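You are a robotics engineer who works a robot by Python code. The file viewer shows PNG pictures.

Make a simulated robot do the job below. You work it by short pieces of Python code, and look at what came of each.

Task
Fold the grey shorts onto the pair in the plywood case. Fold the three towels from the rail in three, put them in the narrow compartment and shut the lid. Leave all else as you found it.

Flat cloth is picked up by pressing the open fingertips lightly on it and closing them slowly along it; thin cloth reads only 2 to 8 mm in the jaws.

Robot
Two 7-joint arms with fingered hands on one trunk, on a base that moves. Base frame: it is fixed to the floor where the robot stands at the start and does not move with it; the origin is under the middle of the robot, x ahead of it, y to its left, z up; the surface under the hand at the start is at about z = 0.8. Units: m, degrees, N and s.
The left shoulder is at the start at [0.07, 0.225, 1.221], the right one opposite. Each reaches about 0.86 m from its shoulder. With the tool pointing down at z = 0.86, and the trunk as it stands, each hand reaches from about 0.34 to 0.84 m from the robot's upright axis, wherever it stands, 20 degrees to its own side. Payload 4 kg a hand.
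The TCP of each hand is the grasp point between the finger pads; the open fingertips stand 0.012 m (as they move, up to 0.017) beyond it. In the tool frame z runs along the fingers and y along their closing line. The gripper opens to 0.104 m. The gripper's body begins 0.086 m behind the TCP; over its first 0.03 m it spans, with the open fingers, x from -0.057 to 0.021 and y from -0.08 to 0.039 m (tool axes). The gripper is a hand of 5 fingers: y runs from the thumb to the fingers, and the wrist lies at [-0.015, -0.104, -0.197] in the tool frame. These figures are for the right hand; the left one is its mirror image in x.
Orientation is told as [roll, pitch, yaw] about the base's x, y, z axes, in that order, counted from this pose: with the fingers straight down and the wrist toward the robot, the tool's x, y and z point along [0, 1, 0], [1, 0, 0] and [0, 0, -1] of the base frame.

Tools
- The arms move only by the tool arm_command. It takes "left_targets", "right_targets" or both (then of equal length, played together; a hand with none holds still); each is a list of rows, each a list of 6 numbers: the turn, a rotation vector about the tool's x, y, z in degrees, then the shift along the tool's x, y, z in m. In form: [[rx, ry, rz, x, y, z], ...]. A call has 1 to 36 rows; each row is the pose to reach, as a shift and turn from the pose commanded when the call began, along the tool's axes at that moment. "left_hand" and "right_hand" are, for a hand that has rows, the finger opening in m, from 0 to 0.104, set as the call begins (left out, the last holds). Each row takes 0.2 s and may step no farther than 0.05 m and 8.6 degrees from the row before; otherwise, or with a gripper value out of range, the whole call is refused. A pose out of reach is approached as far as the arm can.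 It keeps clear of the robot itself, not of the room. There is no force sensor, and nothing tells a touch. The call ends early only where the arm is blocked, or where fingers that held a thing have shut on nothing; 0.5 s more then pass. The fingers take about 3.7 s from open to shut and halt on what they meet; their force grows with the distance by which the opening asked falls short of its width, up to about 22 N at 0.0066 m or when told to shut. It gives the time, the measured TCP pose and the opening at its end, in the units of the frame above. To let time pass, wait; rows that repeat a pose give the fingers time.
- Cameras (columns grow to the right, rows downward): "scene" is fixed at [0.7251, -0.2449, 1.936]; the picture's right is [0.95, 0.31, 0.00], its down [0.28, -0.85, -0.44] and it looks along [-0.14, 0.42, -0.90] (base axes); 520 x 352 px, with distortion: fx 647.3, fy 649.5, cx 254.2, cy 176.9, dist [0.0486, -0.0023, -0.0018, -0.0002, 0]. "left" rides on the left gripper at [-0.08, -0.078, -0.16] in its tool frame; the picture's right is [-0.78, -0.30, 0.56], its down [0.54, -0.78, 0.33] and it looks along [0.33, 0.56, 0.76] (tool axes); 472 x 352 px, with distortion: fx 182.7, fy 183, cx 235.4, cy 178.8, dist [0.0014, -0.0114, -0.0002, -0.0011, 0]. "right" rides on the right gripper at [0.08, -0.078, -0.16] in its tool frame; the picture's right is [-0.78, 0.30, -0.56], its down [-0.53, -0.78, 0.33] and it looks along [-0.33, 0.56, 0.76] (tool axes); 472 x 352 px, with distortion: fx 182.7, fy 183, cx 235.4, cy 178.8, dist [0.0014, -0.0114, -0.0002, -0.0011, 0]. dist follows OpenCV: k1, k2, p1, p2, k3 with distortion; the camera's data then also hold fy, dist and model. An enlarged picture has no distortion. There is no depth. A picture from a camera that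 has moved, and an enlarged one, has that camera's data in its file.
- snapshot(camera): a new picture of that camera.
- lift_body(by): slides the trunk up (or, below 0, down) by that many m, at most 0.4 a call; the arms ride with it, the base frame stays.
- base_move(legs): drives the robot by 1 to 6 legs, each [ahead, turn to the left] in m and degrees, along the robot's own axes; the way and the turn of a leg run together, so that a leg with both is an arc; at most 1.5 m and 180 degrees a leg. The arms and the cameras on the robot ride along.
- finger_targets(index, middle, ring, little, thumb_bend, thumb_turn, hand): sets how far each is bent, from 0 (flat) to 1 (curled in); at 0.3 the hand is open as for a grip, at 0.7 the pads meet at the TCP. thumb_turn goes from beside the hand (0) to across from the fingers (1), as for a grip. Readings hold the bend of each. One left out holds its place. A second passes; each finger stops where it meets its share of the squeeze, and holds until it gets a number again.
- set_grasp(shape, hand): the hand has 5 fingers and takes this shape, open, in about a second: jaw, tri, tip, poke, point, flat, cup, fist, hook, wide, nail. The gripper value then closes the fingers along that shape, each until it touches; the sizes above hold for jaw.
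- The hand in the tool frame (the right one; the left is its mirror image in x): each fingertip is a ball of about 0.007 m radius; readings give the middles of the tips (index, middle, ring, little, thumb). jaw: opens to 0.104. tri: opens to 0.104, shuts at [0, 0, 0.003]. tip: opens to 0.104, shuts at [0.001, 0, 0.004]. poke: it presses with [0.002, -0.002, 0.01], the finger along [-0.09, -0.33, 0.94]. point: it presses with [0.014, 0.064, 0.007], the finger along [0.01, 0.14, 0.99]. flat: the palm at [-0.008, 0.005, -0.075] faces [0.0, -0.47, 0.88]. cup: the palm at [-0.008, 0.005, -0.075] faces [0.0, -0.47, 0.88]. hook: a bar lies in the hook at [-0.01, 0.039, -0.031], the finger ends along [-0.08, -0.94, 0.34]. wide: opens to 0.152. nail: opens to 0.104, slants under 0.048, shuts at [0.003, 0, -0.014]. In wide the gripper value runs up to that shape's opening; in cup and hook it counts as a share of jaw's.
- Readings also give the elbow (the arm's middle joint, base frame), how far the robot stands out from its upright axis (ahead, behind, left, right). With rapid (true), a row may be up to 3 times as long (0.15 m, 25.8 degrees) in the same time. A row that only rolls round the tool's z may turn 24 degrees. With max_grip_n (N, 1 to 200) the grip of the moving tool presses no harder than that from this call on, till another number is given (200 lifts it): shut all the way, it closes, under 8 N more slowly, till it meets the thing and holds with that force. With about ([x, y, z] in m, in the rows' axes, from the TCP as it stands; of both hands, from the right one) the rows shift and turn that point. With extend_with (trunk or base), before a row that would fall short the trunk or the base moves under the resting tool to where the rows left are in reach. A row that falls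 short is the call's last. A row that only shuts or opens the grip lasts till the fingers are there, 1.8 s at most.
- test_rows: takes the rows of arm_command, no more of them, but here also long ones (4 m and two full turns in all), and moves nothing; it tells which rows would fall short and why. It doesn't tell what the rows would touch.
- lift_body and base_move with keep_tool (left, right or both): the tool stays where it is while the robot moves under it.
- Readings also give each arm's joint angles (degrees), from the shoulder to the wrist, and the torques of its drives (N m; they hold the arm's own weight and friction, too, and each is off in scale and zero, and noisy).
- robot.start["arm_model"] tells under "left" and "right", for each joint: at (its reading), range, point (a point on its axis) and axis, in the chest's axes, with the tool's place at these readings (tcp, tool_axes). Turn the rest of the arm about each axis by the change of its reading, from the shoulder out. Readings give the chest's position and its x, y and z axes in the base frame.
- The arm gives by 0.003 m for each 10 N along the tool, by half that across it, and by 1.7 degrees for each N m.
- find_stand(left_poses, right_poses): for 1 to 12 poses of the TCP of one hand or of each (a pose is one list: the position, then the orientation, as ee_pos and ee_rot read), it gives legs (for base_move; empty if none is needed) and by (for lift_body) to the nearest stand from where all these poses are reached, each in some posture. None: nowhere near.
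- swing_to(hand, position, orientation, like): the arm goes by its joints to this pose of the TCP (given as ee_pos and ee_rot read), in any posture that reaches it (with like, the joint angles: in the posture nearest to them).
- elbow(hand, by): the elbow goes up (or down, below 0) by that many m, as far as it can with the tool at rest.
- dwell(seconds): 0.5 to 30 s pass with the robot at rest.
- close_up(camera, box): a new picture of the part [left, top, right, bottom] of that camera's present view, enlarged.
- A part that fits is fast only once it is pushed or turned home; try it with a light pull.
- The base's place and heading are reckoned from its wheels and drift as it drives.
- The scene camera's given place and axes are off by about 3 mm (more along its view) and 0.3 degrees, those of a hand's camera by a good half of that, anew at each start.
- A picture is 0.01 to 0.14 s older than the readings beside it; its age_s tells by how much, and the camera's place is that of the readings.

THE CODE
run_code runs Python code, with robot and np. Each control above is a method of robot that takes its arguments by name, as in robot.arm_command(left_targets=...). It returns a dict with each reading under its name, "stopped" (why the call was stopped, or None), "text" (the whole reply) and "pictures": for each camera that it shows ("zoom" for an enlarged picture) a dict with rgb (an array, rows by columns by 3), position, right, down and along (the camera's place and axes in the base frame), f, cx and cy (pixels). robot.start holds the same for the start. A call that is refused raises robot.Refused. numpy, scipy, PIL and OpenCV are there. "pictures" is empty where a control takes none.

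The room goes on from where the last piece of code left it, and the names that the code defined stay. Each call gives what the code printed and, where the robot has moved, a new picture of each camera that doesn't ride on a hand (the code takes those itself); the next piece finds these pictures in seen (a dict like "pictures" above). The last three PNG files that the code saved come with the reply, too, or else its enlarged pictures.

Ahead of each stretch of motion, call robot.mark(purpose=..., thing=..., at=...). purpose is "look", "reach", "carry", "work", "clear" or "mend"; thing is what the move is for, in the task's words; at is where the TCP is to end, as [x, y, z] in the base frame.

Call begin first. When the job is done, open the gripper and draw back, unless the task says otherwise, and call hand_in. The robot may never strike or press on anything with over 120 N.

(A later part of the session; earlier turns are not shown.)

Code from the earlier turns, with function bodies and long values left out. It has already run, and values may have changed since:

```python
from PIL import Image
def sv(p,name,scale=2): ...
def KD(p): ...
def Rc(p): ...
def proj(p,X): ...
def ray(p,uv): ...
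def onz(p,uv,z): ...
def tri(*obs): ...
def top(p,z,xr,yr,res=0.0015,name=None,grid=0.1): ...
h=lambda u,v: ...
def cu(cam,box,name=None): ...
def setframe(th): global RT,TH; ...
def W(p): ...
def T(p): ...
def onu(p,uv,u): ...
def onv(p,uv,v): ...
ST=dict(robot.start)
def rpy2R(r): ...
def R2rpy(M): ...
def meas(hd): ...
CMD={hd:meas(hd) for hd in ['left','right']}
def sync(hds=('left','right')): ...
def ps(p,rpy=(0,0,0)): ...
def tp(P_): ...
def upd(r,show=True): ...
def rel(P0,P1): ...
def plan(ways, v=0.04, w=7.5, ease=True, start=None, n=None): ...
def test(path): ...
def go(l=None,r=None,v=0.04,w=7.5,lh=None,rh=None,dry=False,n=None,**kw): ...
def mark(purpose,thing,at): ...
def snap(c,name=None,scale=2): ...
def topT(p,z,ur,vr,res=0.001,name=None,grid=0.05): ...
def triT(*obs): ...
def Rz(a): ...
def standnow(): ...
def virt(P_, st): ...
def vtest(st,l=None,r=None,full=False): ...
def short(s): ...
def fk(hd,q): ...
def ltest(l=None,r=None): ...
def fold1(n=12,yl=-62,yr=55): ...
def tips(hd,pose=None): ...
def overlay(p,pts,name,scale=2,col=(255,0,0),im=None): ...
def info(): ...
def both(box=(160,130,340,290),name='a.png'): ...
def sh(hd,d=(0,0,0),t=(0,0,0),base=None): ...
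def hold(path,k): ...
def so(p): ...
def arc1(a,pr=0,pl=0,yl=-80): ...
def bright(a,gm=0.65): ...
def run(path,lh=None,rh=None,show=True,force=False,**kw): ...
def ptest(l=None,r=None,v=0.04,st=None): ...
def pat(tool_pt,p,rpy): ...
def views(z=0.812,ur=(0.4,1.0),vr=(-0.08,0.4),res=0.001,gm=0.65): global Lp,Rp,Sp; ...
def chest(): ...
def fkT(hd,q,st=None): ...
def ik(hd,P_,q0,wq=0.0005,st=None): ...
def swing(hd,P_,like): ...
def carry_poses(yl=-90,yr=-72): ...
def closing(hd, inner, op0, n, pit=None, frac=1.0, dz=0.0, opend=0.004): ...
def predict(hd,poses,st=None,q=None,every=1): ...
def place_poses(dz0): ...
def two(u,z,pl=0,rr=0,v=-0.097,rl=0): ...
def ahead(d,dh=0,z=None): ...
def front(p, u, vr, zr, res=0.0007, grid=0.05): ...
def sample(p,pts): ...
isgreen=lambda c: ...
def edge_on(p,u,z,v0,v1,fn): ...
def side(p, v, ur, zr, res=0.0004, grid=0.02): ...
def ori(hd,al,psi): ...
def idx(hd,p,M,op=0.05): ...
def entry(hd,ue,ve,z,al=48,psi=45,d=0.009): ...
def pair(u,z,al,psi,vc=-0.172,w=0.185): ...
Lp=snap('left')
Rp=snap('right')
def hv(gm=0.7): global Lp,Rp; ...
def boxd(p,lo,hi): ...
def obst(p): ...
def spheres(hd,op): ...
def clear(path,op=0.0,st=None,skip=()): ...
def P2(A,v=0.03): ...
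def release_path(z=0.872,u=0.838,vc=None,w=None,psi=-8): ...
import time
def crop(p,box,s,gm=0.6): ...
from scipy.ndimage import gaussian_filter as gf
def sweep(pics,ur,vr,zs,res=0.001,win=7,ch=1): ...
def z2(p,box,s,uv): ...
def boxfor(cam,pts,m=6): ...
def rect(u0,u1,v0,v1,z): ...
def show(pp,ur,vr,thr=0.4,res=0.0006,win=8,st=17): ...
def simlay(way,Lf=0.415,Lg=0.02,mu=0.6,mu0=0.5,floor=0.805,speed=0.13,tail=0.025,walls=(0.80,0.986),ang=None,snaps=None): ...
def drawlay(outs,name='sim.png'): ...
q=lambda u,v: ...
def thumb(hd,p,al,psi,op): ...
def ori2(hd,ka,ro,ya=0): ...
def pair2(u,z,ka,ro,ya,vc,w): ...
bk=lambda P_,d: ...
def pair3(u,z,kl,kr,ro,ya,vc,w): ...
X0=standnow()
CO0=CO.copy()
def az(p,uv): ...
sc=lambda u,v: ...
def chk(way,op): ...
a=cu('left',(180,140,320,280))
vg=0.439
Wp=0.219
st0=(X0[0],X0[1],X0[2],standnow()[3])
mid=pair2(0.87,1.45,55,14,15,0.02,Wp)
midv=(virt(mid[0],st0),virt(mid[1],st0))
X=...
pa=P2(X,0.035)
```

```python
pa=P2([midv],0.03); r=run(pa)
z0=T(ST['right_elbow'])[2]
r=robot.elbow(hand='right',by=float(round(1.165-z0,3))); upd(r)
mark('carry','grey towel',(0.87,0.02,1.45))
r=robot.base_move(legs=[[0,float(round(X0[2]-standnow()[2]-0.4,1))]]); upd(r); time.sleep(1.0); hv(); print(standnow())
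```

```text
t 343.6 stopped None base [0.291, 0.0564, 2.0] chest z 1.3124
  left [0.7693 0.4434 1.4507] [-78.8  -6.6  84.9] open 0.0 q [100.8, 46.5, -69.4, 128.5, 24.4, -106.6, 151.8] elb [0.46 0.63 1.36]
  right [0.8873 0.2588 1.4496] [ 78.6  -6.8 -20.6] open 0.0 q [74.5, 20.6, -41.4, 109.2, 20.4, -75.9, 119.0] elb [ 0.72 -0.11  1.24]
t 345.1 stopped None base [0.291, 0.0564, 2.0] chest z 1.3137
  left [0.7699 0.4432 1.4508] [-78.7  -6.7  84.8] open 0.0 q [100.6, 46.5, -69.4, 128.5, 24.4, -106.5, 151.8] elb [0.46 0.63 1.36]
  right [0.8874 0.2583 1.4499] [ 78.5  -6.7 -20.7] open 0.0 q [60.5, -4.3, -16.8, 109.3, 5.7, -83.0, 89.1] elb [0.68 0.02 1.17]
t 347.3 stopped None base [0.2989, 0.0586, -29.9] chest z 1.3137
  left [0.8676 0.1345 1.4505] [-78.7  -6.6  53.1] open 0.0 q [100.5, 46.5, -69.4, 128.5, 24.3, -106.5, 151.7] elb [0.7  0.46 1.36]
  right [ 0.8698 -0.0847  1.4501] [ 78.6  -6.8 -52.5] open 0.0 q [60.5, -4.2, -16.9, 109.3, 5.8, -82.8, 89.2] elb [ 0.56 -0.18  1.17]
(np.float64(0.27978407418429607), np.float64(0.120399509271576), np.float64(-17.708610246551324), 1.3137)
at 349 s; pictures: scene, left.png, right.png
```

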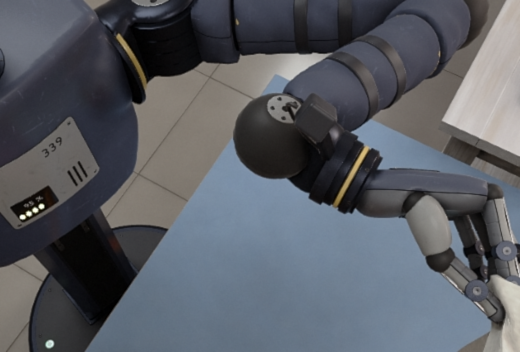

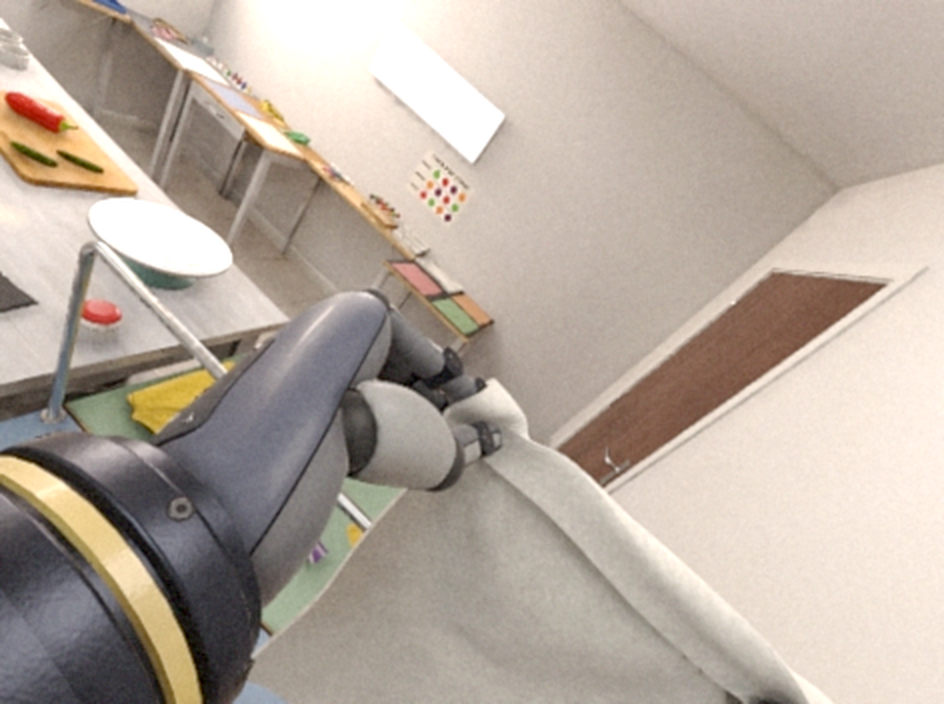

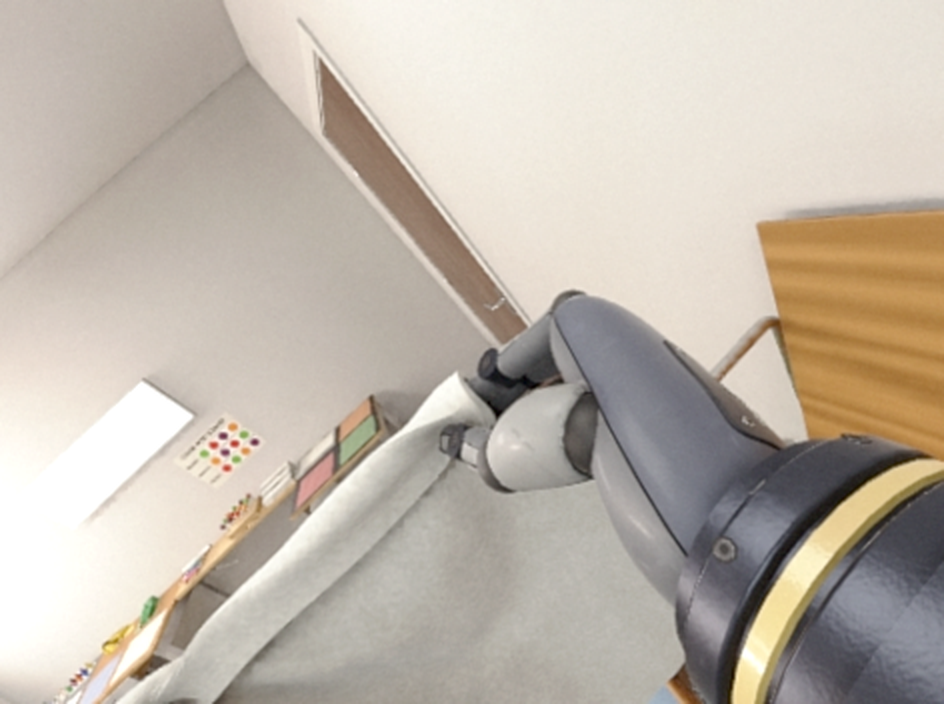

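```python
sync(); CO=CO0.copy(); VP=-0.21
B=[pair2(0.885,1.41,60,26,20,-0.12,Wp),pair2(0.89,1.385,62,33,22,-0.20,Wp),pair2(0.895,1.345,64,42,24,VP,Wp),pair2(0.90,1.31,66,48,25,VP,Wp)]
pa=P2(B,0.026); clear(pa)
mark('carry','grey towel',(0.90,VP,1.31))
r=run(pa); time.sleep(1.5); hv()
a=cu('left',(190,225,340,352)); b=cu('right',(130,225,280,352))
Image.fromarray(np.hstack([np.array(bright(p['rgb'],0.8).resize((944,704),Image.BICUBIC)) for p in (a,b)])).save('a.png')
```

```text
left 14 rows; ik err 0.000; j6 -114..-108; elbow end [0.72 0.2  1.35] {}
right 14 rows; ik err 0.000; j6 -88..-83; elbow end [ 0.52 -0.29  1.19] {}
t 352.2 stopped None base [0.2989, 0.0586, -29.9] chest z 1.3137
  left [ 0.899  -0.1032  1.3092] [-47.3  -0.6  55.9] open 0.0 q [96.2, 0.7, -76.9, 77.0, 32.7, -111.7, 147.0] elb [0.72 0.2  1.35]
  right [ 0.9003 -0.3202  1.3097] [ 47.5  -0.5 -56. ] open 0.0 q [64.7, 24.4, -18.5, 85.6, 30.2, -84.1, 72.1] elb [ 0.5  -0.33  1.2 ]
at 355 s; pictures: scene, left.png, right.png, a.png
```

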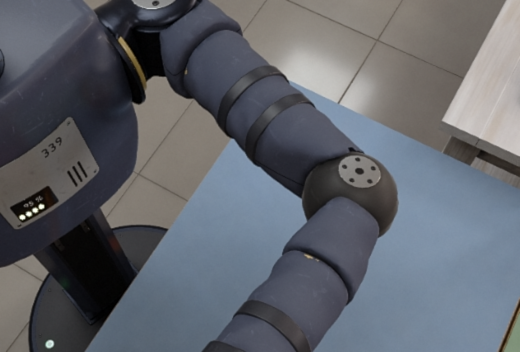

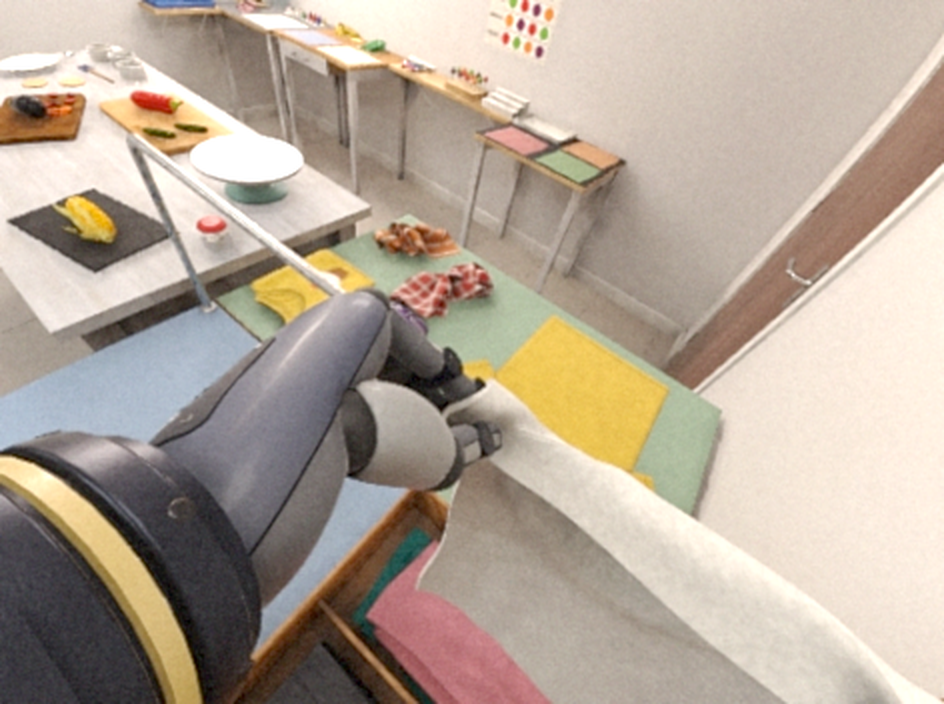

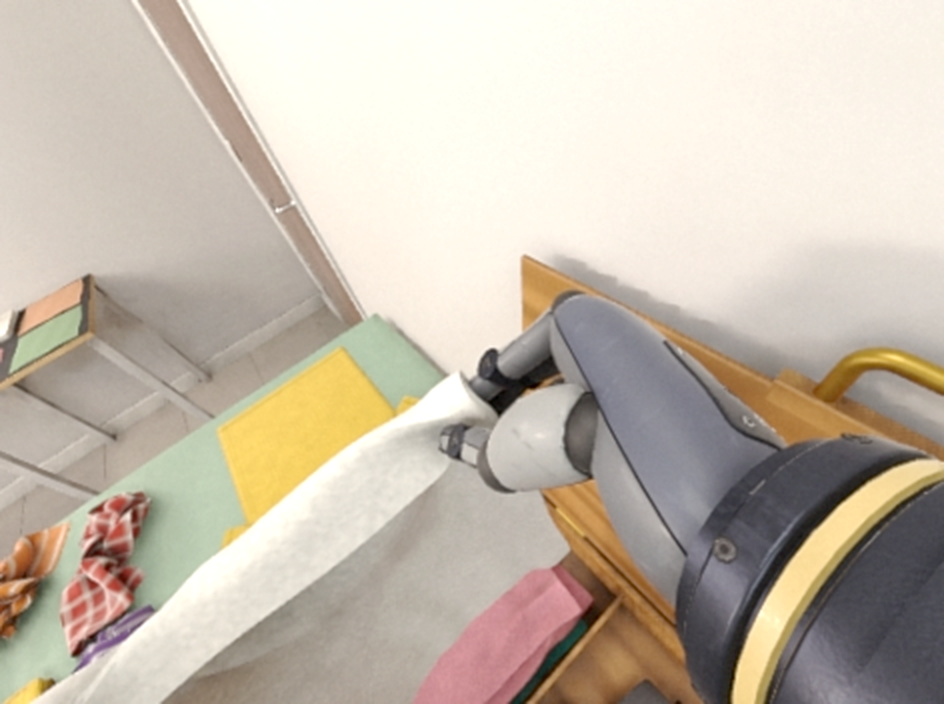

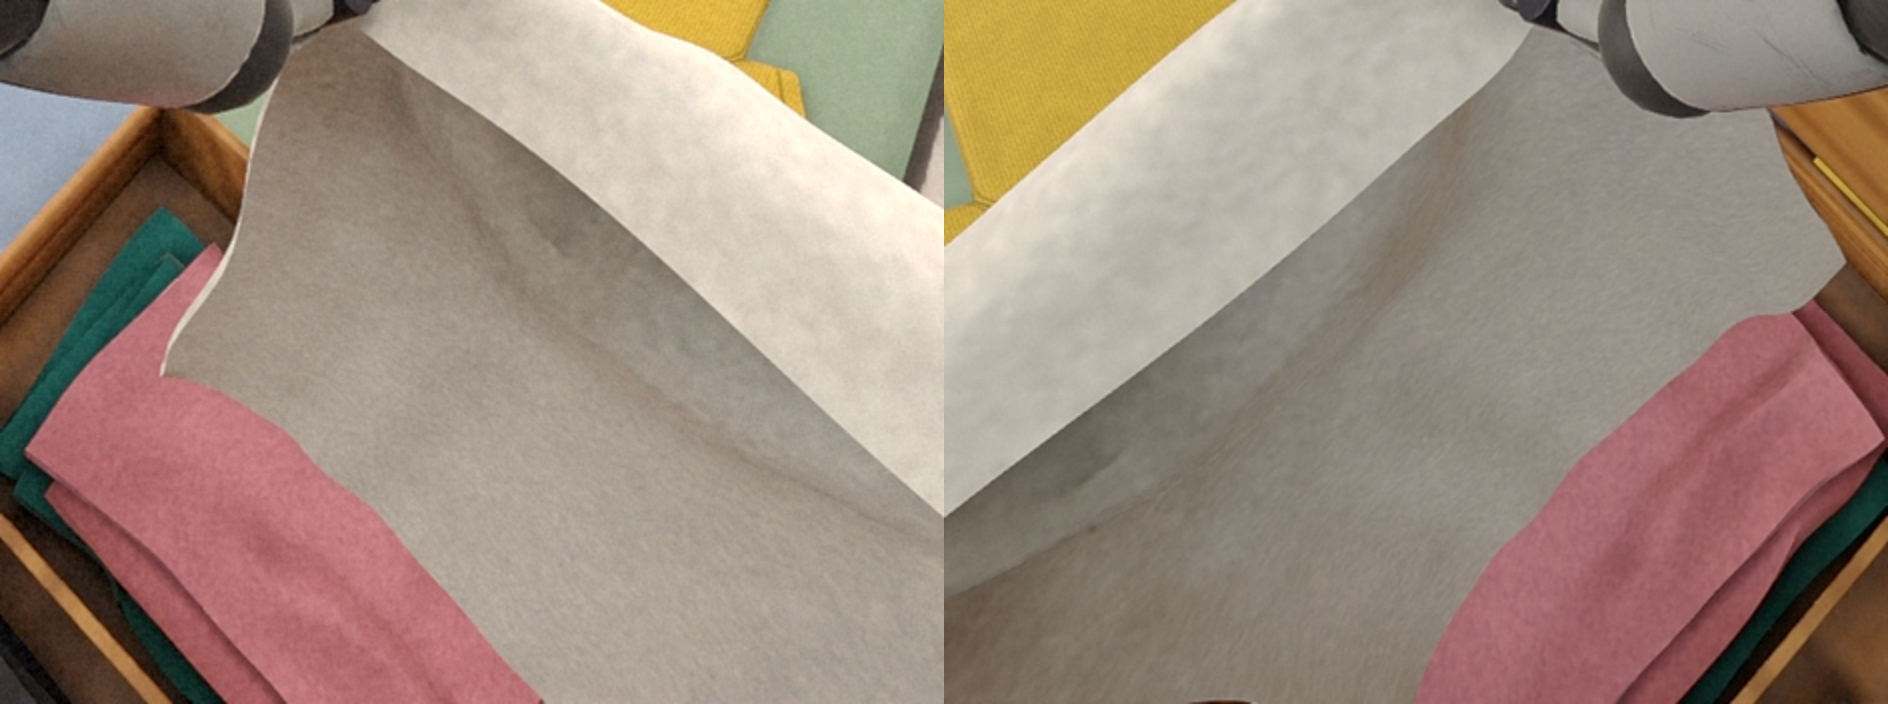

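```python
for z in (0.90,0.92,0.94):
    print(z,T(onz(a,np.array([h(163,376),h(295,440),h(400,545),h(540,700)]),z)).round(3).tolist(),T(onz(b,np.array([h(901,263),h(790,325),h(630,465),h(475,700)]),z)).round(3).tolist())
a2=cu('left',(190,225,340,352)); print('moved',np.abs(gf(a2['rgb'][...,0].astype(float)/a2['rgb'][...,1].clip(1),2)-gf(a['rgb'][...,0].astype(float)/a['rgb'][...,1].clip(1),2)).max())
im=np.hstack([np.array(bright(topT(p,0.885,(0.76,1.02),(-0.44,0.02),res=0.0007,grid=0.02),0.7)) for p in (Lp,Rp)]); Image.fromarray(im).save('t2.png')
c=cu('left',(140,260,260,352)); d=cu('right',(250,260,350,352))
Image.fromarray(np.hstack([np.array(bright(topT(p,0.885,(0.76,0.84),vr,res=0.00025,grid=0.01),0.6)) for p,vr in ((c,(-0.1,0.0)),(d,(-0.44,-0.34)))])).save('b.png')
bright(a2['rgb'],0.8).resize((944,704)).save('a.png')
```

```text
0.9 [[0.883, -0.117, 0.9], [0.905, -0.185, 0.9], [0.905, -0.249, 0.9], [0.901, -0.33, 0.9]] [[0.883, -0.385, 0.9], [0.9, -0.322, 0.9], [0.907, -0.222, 0.9], [0.884, -0.116, 0.9]]
0.92 [[0.88, -0.118, 0.92], [0.901, -0.183, 0.92], [0.901, -0.245, 0.92], [0.897, -0.324, 0.92]] [[0.881, -0.381, 0.92], [0.896, -0.321, 0.92], [0.903, -0.224, 0.92], [0.881, -0.122, 0.92]]
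0.94 [[0.877, -0.118, 0.94], [0.898, -0.182, 0.94], [0.898, -0.241, 0.94], [0.894, -0.317, 0.94]] [[0.878, -0.378, 0.94], [0.893, -0.32, 0.94], [0.899, -0.227, 0.94], [0.878, -0.128, 0.94]]
moved 0.9449870974811443
at 355 s; pictures: t2.png, b.png, a.png
```

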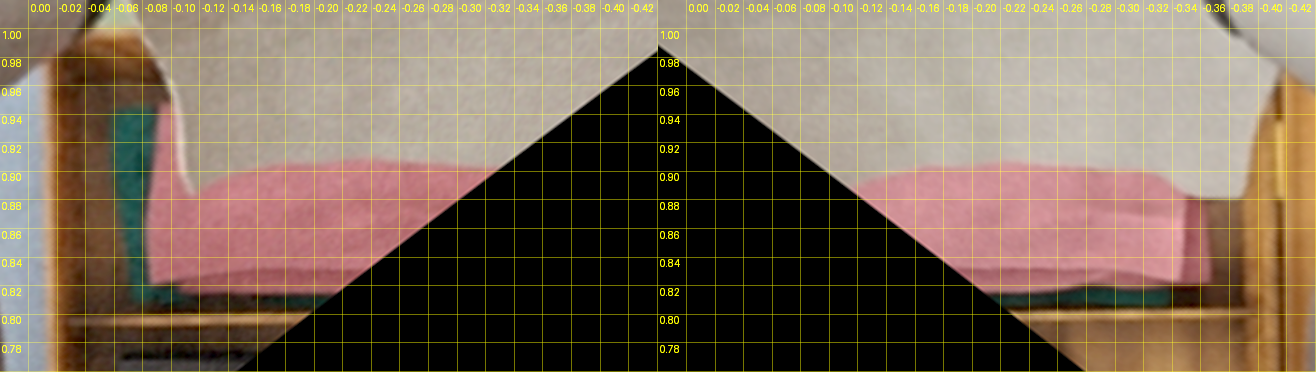

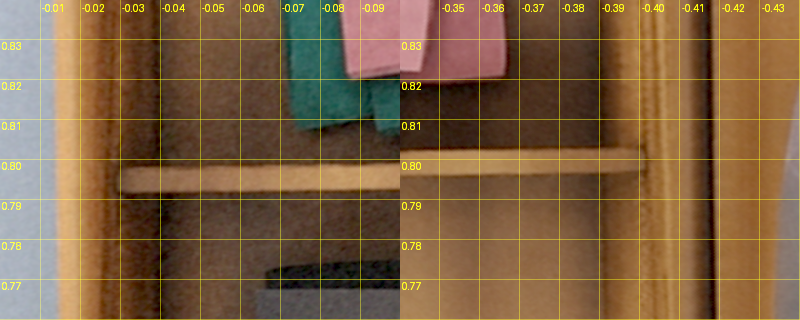

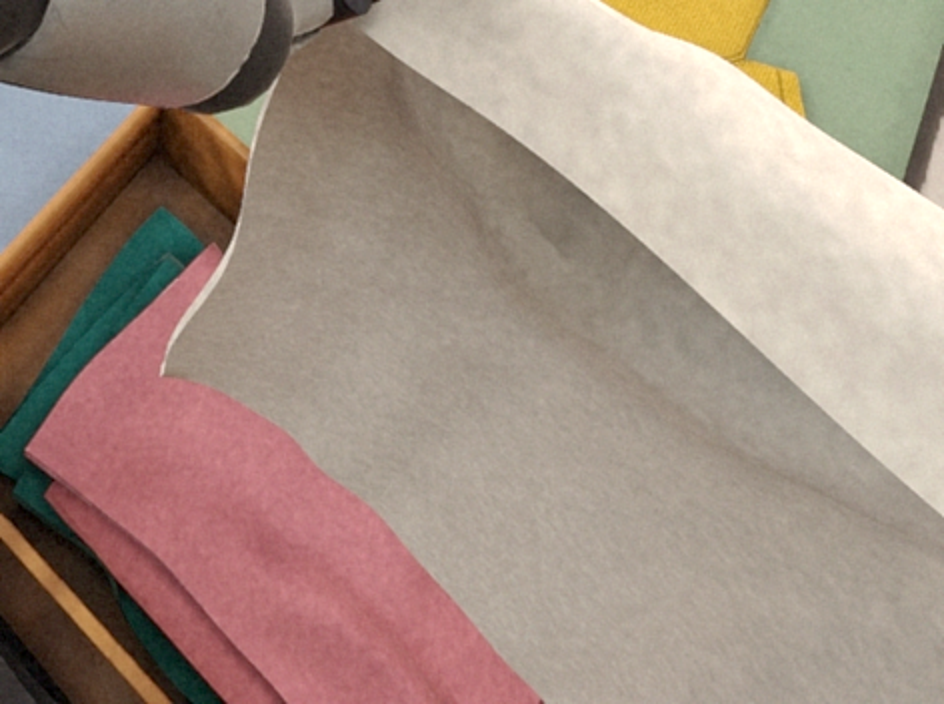

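```python
import inspect
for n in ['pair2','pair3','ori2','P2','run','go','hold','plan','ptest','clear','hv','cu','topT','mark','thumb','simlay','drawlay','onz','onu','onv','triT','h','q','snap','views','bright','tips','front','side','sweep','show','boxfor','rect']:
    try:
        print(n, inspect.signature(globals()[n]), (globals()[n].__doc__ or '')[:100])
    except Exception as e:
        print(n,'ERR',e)
hv()
```

```text
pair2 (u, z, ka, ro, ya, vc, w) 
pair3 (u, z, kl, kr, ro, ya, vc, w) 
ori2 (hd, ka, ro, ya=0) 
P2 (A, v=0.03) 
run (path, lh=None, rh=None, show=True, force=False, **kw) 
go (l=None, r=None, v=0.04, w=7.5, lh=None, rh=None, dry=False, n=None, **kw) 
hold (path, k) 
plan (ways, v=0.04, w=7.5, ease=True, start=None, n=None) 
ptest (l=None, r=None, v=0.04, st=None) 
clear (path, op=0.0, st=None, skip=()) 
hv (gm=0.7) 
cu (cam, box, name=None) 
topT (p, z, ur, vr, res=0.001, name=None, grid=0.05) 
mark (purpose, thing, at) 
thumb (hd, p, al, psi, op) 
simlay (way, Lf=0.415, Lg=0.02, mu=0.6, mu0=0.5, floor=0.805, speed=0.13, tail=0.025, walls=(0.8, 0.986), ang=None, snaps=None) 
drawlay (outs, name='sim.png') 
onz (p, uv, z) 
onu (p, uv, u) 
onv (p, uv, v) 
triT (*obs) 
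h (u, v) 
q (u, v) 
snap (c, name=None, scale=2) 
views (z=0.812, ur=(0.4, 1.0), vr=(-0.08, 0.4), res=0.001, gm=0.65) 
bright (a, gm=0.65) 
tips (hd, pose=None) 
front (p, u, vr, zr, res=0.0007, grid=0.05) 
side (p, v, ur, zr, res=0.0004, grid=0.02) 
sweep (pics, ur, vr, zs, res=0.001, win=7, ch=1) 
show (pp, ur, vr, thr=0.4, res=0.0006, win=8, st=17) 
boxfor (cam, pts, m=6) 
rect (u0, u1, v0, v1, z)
at 355 s; pictures: left.png, right.png
```

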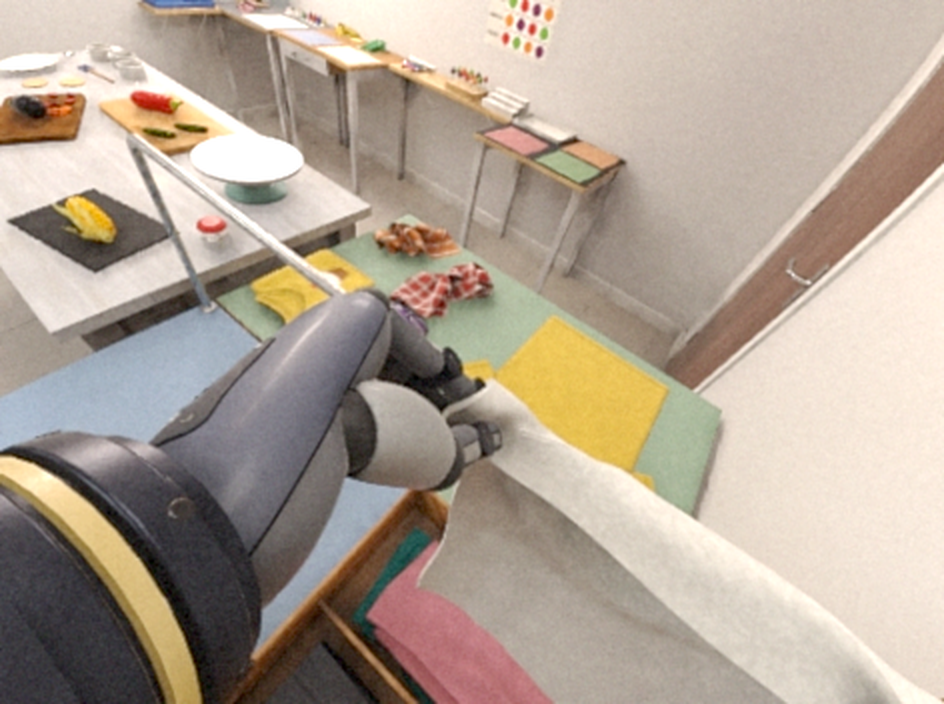

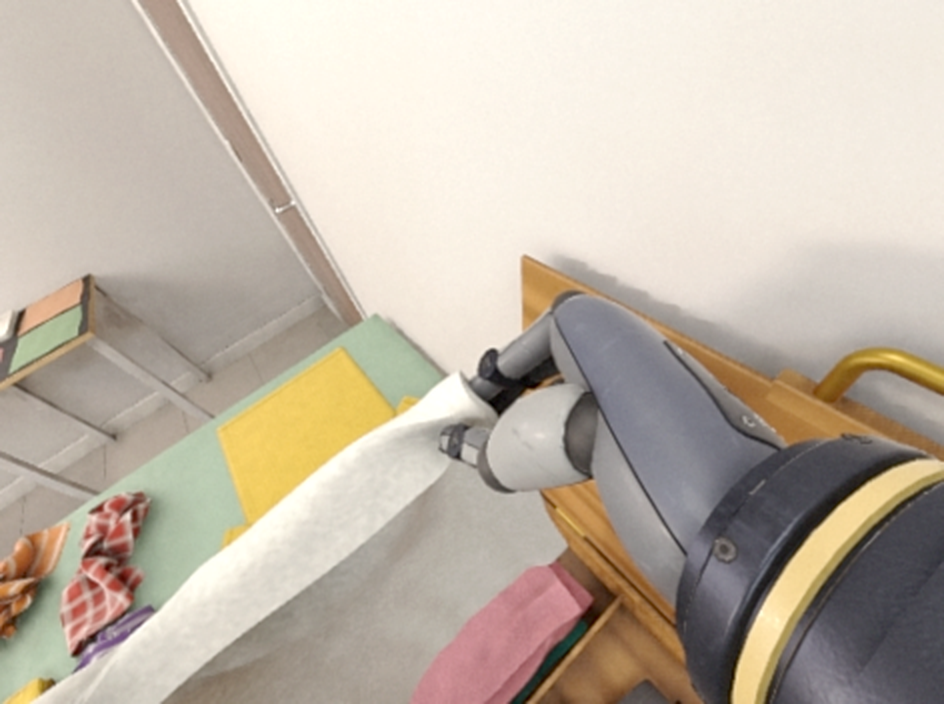

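```python
print(VP,Wp)
p=P2([pair2(0.975,1.26,68,48,25,-0.19,Wp)],v=0.02)
print(type(p), {k:len(v) for k,v in p.items()} if isinstance(p,dict) else len(p))
print(clear(p))
print(pair2(0.975,1.26,68,48,25,-0.19,Wp))
import dis
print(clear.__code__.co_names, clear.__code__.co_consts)
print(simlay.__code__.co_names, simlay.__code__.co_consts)
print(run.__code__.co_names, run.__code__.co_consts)
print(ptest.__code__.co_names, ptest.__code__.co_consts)
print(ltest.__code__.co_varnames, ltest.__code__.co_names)
```

```text
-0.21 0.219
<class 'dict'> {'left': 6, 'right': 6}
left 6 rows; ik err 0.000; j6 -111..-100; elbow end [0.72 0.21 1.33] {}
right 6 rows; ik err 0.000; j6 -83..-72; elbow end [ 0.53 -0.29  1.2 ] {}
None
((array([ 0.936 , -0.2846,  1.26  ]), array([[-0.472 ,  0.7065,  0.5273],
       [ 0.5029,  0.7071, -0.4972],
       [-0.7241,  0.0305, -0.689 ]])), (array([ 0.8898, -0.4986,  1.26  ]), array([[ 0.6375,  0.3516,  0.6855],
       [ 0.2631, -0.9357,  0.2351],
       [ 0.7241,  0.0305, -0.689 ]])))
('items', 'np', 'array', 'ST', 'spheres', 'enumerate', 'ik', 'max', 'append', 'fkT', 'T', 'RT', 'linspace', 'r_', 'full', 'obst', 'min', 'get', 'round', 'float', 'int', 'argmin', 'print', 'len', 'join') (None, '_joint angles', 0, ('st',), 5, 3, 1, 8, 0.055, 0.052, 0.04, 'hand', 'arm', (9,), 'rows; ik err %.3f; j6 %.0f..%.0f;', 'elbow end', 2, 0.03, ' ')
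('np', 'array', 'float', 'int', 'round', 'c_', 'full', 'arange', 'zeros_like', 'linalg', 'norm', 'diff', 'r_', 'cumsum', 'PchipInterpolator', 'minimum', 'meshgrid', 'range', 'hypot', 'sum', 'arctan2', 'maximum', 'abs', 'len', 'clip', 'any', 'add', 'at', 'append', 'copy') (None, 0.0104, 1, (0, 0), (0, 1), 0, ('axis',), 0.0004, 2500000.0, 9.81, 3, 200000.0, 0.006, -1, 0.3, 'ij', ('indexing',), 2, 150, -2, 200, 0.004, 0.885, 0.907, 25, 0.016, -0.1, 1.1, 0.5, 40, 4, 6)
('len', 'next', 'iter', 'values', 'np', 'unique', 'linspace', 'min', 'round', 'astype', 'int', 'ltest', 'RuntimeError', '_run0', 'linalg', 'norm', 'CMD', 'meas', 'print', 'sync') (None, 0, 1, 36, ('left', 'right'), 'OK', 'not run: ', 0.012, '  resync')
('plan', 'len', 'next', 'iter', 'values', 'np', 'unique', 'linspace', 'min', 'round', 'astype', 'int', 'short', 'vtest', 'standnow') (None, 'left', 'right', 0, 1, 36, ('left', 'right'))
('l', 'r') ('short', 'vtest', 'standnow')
at 355 s; pictures: none, as the robot has not moved
```

```python
print(T(Lp['position']),T(Rp['position']))
for z in [0.90,0.91,0.92,0.93,0.94,0.95]:
    print(z, np.round(onz(Lp,h(420,582),z),3), np.round(onz(Rp,h(570,545),z),3), '| mid edge', np.round(onz(Lp,h(548,702),z),3), np.round(onz(Rp,h(412,702),z),3))
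a=cu('left',[190,180,330,352],'a.png')
b=cu('right',[180,180,320,352],'b.png')
```

```text
[ 0.8015 -0.133   1.4757] [ 0.8029 -0.2901  1.4763]
0.9 [[ 0.847 -0.299  0.9  ]] [[ 0.782 -0.567  0.9  ]] | mid edge [[ 0.81  -0.502  0.9  ]] [[ 0.841 -0.304  0.9  ]]
0.91 [[ 0.846 -0.299  0.91 ]] [[ 0.781 -0.565  0.91 ]] | mid edge [[ 0.809 -0.499  0.91 ]] [[ 0.839 -0.306  0.91 ]]
0.92 [[ 0.844 -0.299  0.92 ]] [[ 0.78  -0.563  0.92 ]] | mid edge [[ 0.808 -0.495  0.92 ]] [[ 0.837 -0.309  0.92 ]]
0.93 [[ 0.843 -0.299  0.93 ]] [[ 0.779 -0.561  0.93 ]] | mid edge [[ 0.807 -0.492  0.93 ]] [[ 0.835 -0.312  0.93 ]]
0.94 [[ 0.841 -0.299  0.94 ]] [[ 0.778 -0.559  0.94 ]] | mid edge [[ 0.806 -0.488  0.94 ]] [[ 0.833 -0.314  0.94 ]]
0.95 [[ 0.839 -0.299  0.95 ]] [[ 0.777 -0.557  0.95 ]] | mid edge [[ 0.805 -0.485  0.95 ]] [[ 0.831 -0.317  0.95 ]]
at 355 s; pictures: a.png, b.png
```

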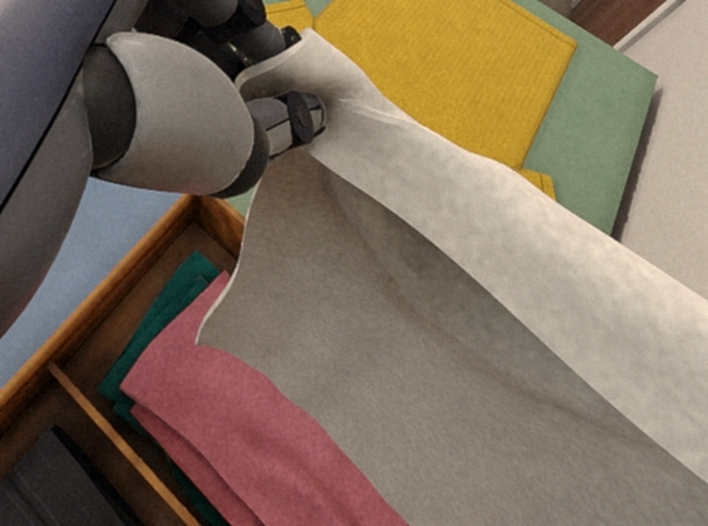

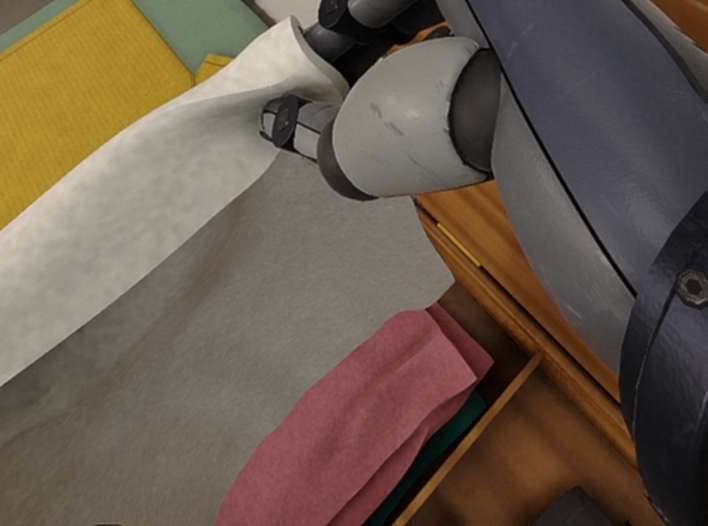

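```python
print(a['rgb'].shape)
for z in [0.90,0.91,0.92,0.93,0.94,0.95]:
    f=lambda p,uv: np.round(T(onz(p,uv,z)[0]),3)
    print(z, f(a,q(197,344)), f(b,q(456,283)), '| edge', f(a,q(410,524)), f(b,q(215,524)))
print(tips('left')); print(tips('right'))
```

```text
(351, 472, 3)
0.9 [ 0.884 -0.117  0.9  ] [ 0.882 -0.385  0.9  ] | edge [ 0.903 -0.331  0.9  ] [ 0.886 -0.115  0.9  ]
0.91 [ 0.882 -0.117  0.91 ] [ 0.881 -0.383  0.91 ] | edge [ 0.901 -0.328  0.91 ] [ 0.885 -0.118  0.91 ]
0.92 [ 0.881 -0.117  0.92 ] [ 0.879 -0.382  0.92 ] | edge [ 0.9   -0.324  0.92 ] [ 0.883 -0.121  0.92 ]
0.93 [ 0.88  -0.118  0.93 ] [ 0.878 -0.38   0.93 ] | edge [ 0.898 -0.321  0.93 ] [ 0.882 -0.124  0.93 ]
0.94 [ 0.878 -0.118  0.94 ] [ 0.877 -0.378  0.94 ] | edge [ 0.896 -0.318  0.94 ] [ 0.88  -0.128  0.94 ]
0.95 [ 0.877 -0.118  0.95 ] [ 0.875 -0.377  0.95 ] | edge [ 0.894 -0.314  0.95 ] [ 0.879 -0.131  0.95 ]
[[ 0.8664 -0.2924  1.3105]
 [ 0.8527 -0.2868  1.2969]
 [ 0.8436 -0.2774  1.2893]
 [ 0.8323 -0.2625  1.2849]
 [ 0.8534 -0.2977  1.308 ]]
[[ 0.8221 -0.503   1.313 ]
 [ 0.8103 -0.5053  1.2996]
 [ 0.7957 -0.5097  1.2897]
 [ 0.778  -0.5192  1.2853]
 [ 0.8129 -0.4946  1.3091]]
at 355 s; pictures: none, as the robot has not moved
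```

```python
print('RT',np.round(RT,3))
for ka,ro,ya in [(66,48,25),(68,42,39),(70,58,22),(70,78,18),(70,87,16)]:
    R=ori2('left',ka,ro,ya); print(ka,ro,ya,'axes (table) x,y,z:',np.round((RT.T@R).T,2).tolist())
def ray(p,uv):
    A=T(onz(p,uv,1.0)[0]); C=T(p['position']); d=A-C; return C,d/np.linalg.norm(d)
for nm,p,pts in [('L upper',Lp,[(492,380),(530,420),(600,462),(680,510),(780,585),(900,675)]),('L lower',Lp,[(495,462),(560,500),(640,570),(740,660),(790,700)]),
                 ('R upper',Rp,[(462,372),(420,405),(340,455),(240,535),(140,630)]),('R lower',Rp,[(445,465),(380,520),(280,600),(170,695)])]:
    print(nm)
    for uv in pts:
        print('   ',uv,[np.round(T(onz(p,h(*uv),z)[0]),3).tolist() for z in (1.32,1.30,1.28)])
```

```text
RT [[ 0.977  0.211  0.   ]
 [-0.211  0.977 -0.   ]
 [-0.     0.     1.   ]]
66 48 25 axes (table) x,y,z: [[-0.63, 0.26, -0.73], [0.37, 0.93, 0.01], [0.68, -0.27, -0.68]]
68 42 39 axes (table) x,y,z: [[-0.46, 0.5, -0.74], [0.47, 0.84, 0.27], [0.75, -0.22, -0.62]]
70 58 22 axes (table) x,y,z: [[-0.78, 0.19, -0.6], [0.29, 0.95, -0.07], [0.56, -0.23, -0.8]]
70 78 18 axes (table) x,y,z: [[-0.95, 0.09, -0.3], [0.17, 0.95, -0.25], [0.26, -0.29, -0.92]]
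70 87 16 axes (table) x,y,z: [[-0.99, 0.05, -0.14], [0.1, 0.94, -0.31], [0.12, -0.32, -0.94]]
L upper
Traceback (most recent call last):
  File "code193", line 5, in ray
    A=T(onz(p,uv,1.0)[0]); C=T(p['position']); d=A-C; return C,d/np.linalg.norm(d)
        ~~~^^^^^^^^^^
  File "code2", line 22, in onz
    d=ray(p,uv); t=(z-p['position'][2])/d[:,2]; return p['position']+d*t[:,None]
  File "code193", line 5, in ray
    A=T(onz(p,uv,1.0)[0]); C=T(p['position']); d=A-C; return C,d/np.linalg.norm(d)
        ~~~^^^^^^^^^^
  File "code2", line 22, in onz
    d=ray(p,uv); t=(z-p['position'][2])/d[:,2]; return p['position']+d*t[:,None]
RecursionError: maximum recursion depth exceeded
at 355 s; pictures: none, as the robot has not moved
```

```python
import cv2
def ray(p,uv):
    uv=np.atleast_2d(np.array(uv,float))
    K=np.array([[p['f'],0,p['cx']],[0,p.get('fy',None) or p['f'],p['cy']],[0,0,1.]])
    D=p.get('dist',None)
    D=np.zeros(5) if D is None else np.array(D,float)
    n=cv2.undistortPoints(uv.reshape(-1,1,2),K,D).reshape(-1,2)
    d=n[:,:1]*np.array(p['right'])+n[:,1:]*np.array(p['down'])+np.array(p['along'])
    return d/np.linalg.norm(d,axis=1,keepdims=True)
print([k for k in Lp])
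print(np.round(onz(Lp,h(420,582),0.92),3),'was [0.844 -0.299 0.92]', np.round(onz(Rp,h(412,702),0.92),3),'was [0.837 -0.309]')
print(np.round(T(onz(a,q(197,344),0.92)[0]),3),'was .881 -.117')
import types
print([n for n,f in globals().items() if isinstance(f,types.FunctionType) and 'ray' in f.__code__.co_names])
for nm,pp_,pts in [('L upper',Lp,[(492,380),(530,420),(600,462),(680,510),(780,585),(900,675)]),('L lower',Lp,[(495,462),(560,500),(640,570),(740,660),(790,700)]),
                 ('R upper',Rp,[(462,372),(420,405),(340,455),(240,535),(140,630)]),('R lower',Rp,[(445,465),(380,520),(280,600),(170,695)])]:
    print(nm)
    for uv in pts:
        print('   ',uv,[np.round(T(onz(pp_,h(*uv),z)[0]),3).tolist() for z in (1.32,1.30,1.28)])
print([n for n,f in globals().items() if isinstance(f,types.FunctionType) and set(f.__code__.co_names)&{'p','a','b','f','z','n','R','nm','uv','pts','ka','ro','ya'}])
```

```text
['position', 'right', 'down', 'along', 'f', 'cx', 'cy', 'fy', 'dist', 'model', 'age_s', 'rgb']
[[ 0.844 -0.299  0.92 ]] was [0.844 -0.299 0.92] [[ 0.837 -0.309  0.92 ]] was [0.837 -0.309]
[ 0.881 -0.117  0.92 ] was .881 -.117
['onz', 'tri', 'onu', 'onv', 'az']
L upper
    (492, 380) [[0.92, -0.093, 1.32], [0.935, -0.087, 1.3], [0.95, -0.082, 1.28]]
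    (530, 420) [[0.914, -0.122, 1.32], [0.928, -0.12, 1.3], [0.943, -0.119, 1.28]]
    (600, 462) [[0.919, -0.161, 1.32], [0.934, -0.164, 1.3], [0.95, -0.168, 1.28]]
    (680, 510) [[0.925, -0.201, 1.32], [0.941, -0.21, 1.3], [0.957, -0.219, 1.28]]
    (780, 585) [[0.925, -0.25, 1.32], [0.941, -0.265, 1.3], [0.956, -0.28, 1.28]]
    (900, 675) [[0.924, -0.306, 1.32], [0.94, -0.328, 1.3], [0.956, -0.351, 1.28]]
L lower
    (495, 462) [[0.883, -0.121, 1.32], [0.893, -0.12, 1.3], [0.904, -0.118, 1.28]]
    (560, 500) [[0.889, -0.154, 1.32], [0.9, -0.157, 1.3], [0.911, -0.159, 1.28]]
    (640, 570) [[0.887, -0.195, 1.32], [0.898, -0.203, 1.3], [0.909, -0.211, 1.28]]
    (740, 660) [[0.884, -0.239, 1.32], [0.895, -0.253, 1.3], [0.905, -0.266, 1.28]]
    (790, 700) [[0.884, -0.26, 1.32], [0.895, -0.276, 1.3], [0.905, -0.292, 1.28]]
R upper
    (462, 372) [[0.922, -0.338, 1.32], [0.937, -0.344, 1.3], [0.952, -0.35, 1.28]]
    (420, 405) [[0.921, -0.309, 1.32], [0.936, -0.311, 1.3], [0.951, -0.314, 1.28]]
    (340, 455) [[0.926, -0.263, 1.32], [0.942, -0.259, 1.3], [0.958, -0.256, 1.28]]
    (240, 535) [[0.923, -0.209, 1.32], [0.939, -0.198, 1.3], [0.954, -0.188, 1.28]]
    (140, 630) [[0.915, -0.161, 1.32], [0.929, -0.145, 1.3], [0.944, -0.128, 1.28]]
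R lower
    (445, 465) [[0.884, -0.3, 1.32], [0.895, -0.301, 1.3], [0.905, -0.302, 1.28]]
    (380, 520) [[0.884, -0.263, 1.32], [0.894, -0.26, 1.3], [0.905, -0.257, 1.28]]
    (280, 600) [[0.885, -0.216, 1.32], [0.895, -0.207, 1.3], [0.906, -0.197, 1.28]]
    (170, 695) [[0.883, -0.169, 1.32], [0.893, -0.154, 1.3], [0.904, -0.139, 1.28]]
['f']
at 355 s; pictures: none, as the robot has not moved
```

```python
def pair4(u,z,kl,kr,ro,ya,vc,w,dz=0.0,du=0.0):
    L,R=pair3(u,z,kl,kr,ro,ya,vc,w)
    d=RT@np.array([du/2,0,dz/2])
    return ((L[0]+d,L[1]),(R[0]-d,R[1]))
pth=P2([pair4(0.928,1.275,67,67,48,25,-0.205,Wp,0.008),pair4(0.966,1.26,68,68,48,25,-0.2,Wp,0.014)],v=0.011)
clear(pth)
mark('work','grey towel',[0.966,-0.2,1.26])
r=run(hold(pth,3))
hv()
```

```text
left 10 rows; ik err 0.000; j6 -111..-101; elbow end [0.72 0.2  1.33] {}
right 10 rows; ik err 0.000; j6 -84..-72; elbow end [ 0.52 -0.3   1.2 ] {}
t 357.4 stopped None base [0.2989, 0.0586, -29.9] chest z 1.3113
  left [ 0.9654 -0.0929  1.2666] [-46.6  -1.7  57.1] open 0.0 q [93.5, 1.4, -80.7, 66.5, 30.4, -101.1, 144.0] elb [0.72 0.2  1.34]
  right [ 0.9658 -0.3098  1.2531] [ 46.5  -1.8 -57.1] open 0.0 q [65.2, 18.6, -23.9, 72.2, 24.0, -71.8, 72.3] elb [ 0.52 -0.3   1.2 ]
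at 358 s; pictures: scene, left.png, right.png
```

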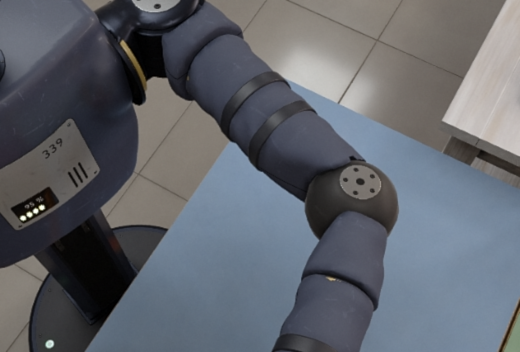

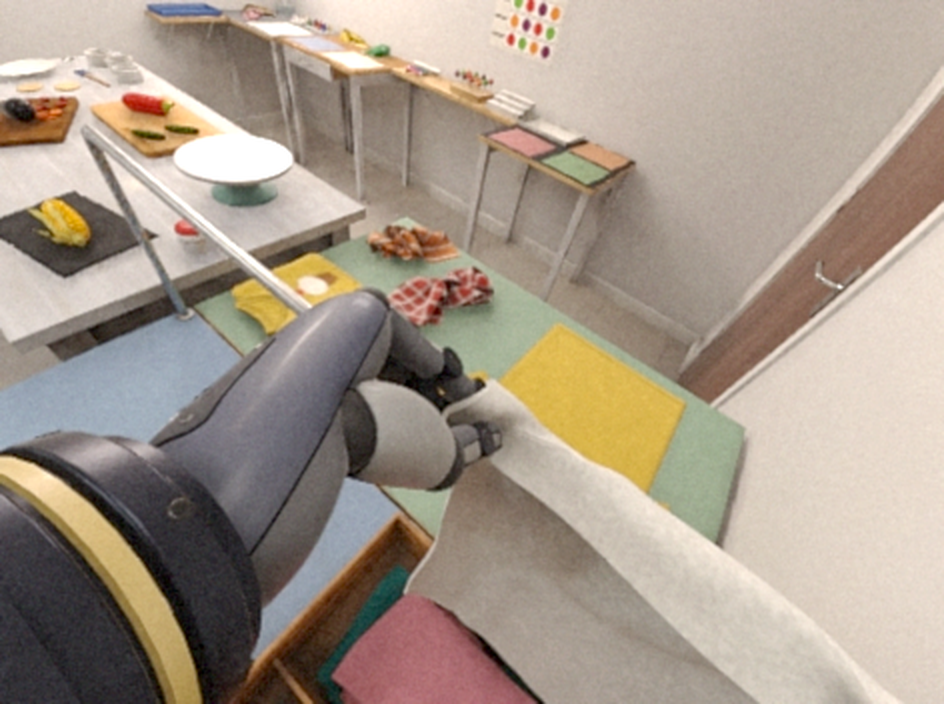

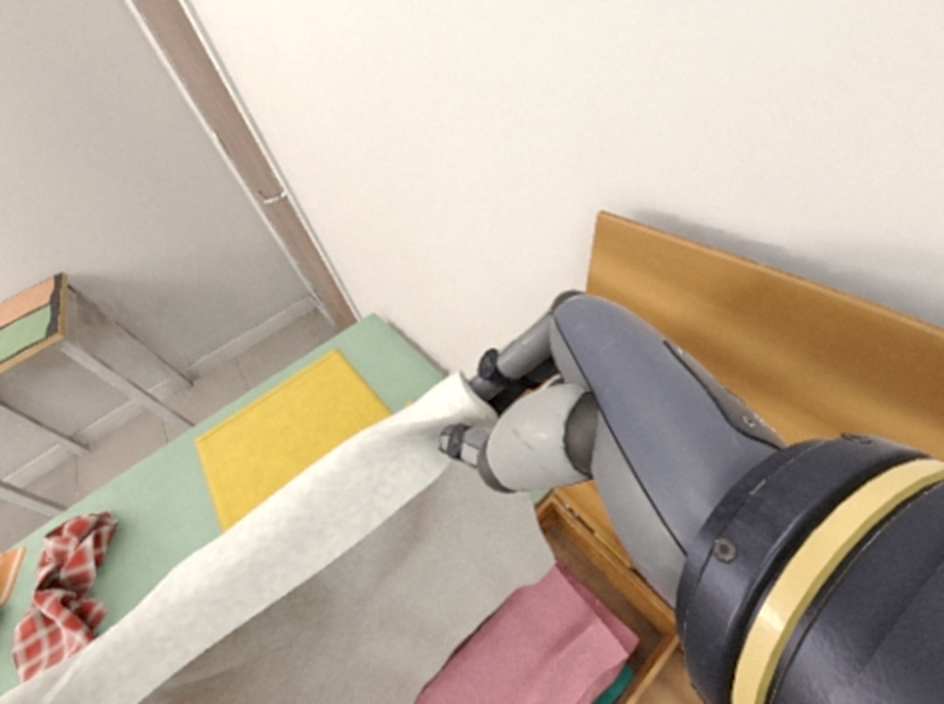

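```python
A_=cu('left',[150,230,310,352],'a.png')
B_=cu('right',[190,230,350,352],'b.png')
for z in [0.85,0.865,0.88]:
    ff=lambda p_,uv: np.round(T(onz(p_,uv,z)[0]),3)
    print(z, ff(Lp,h(405,592)), ff(Rp,h(555,562)), '| edge', ff(Lp,h(470,625)),ff(Lp,h(540,700)), ff(Rp,h(460,645)),ff(Rp,h(415,700)))
```

```text
0.85 [ 0.938 -0.087  0.85 ] [ 0.946 -0.358  0.85 ] | edge [ 0.968 -0.177  0.85 ] [ 0.965 -0.292  0.85 ] [ 0.96  -0.201  0.85 ] [ 0.953 -0.127  0.85 ]
0.865 [ 0.937 -0.088  0.865] [ 0.944 -0.355  0.865] | edge [ 0.965 -0.176  0.865] [ 0.963 -0.288  0.865] [ 0.957 -0.203  0.865] [ 0.951 -0.131  0.865]
0.88 [ 0.935 -0.089  0.88 ] [ 0.942 -0.353  0.88 ] | edge [ 0.962 -0.175  0.88 ] [ 0.96  -0.283  0.88 ] [ 0.955 -0.205  0.88 ] [ 0.949 -0.135  0.88 ]
at 359 s; pictures: a.png, b.png
```

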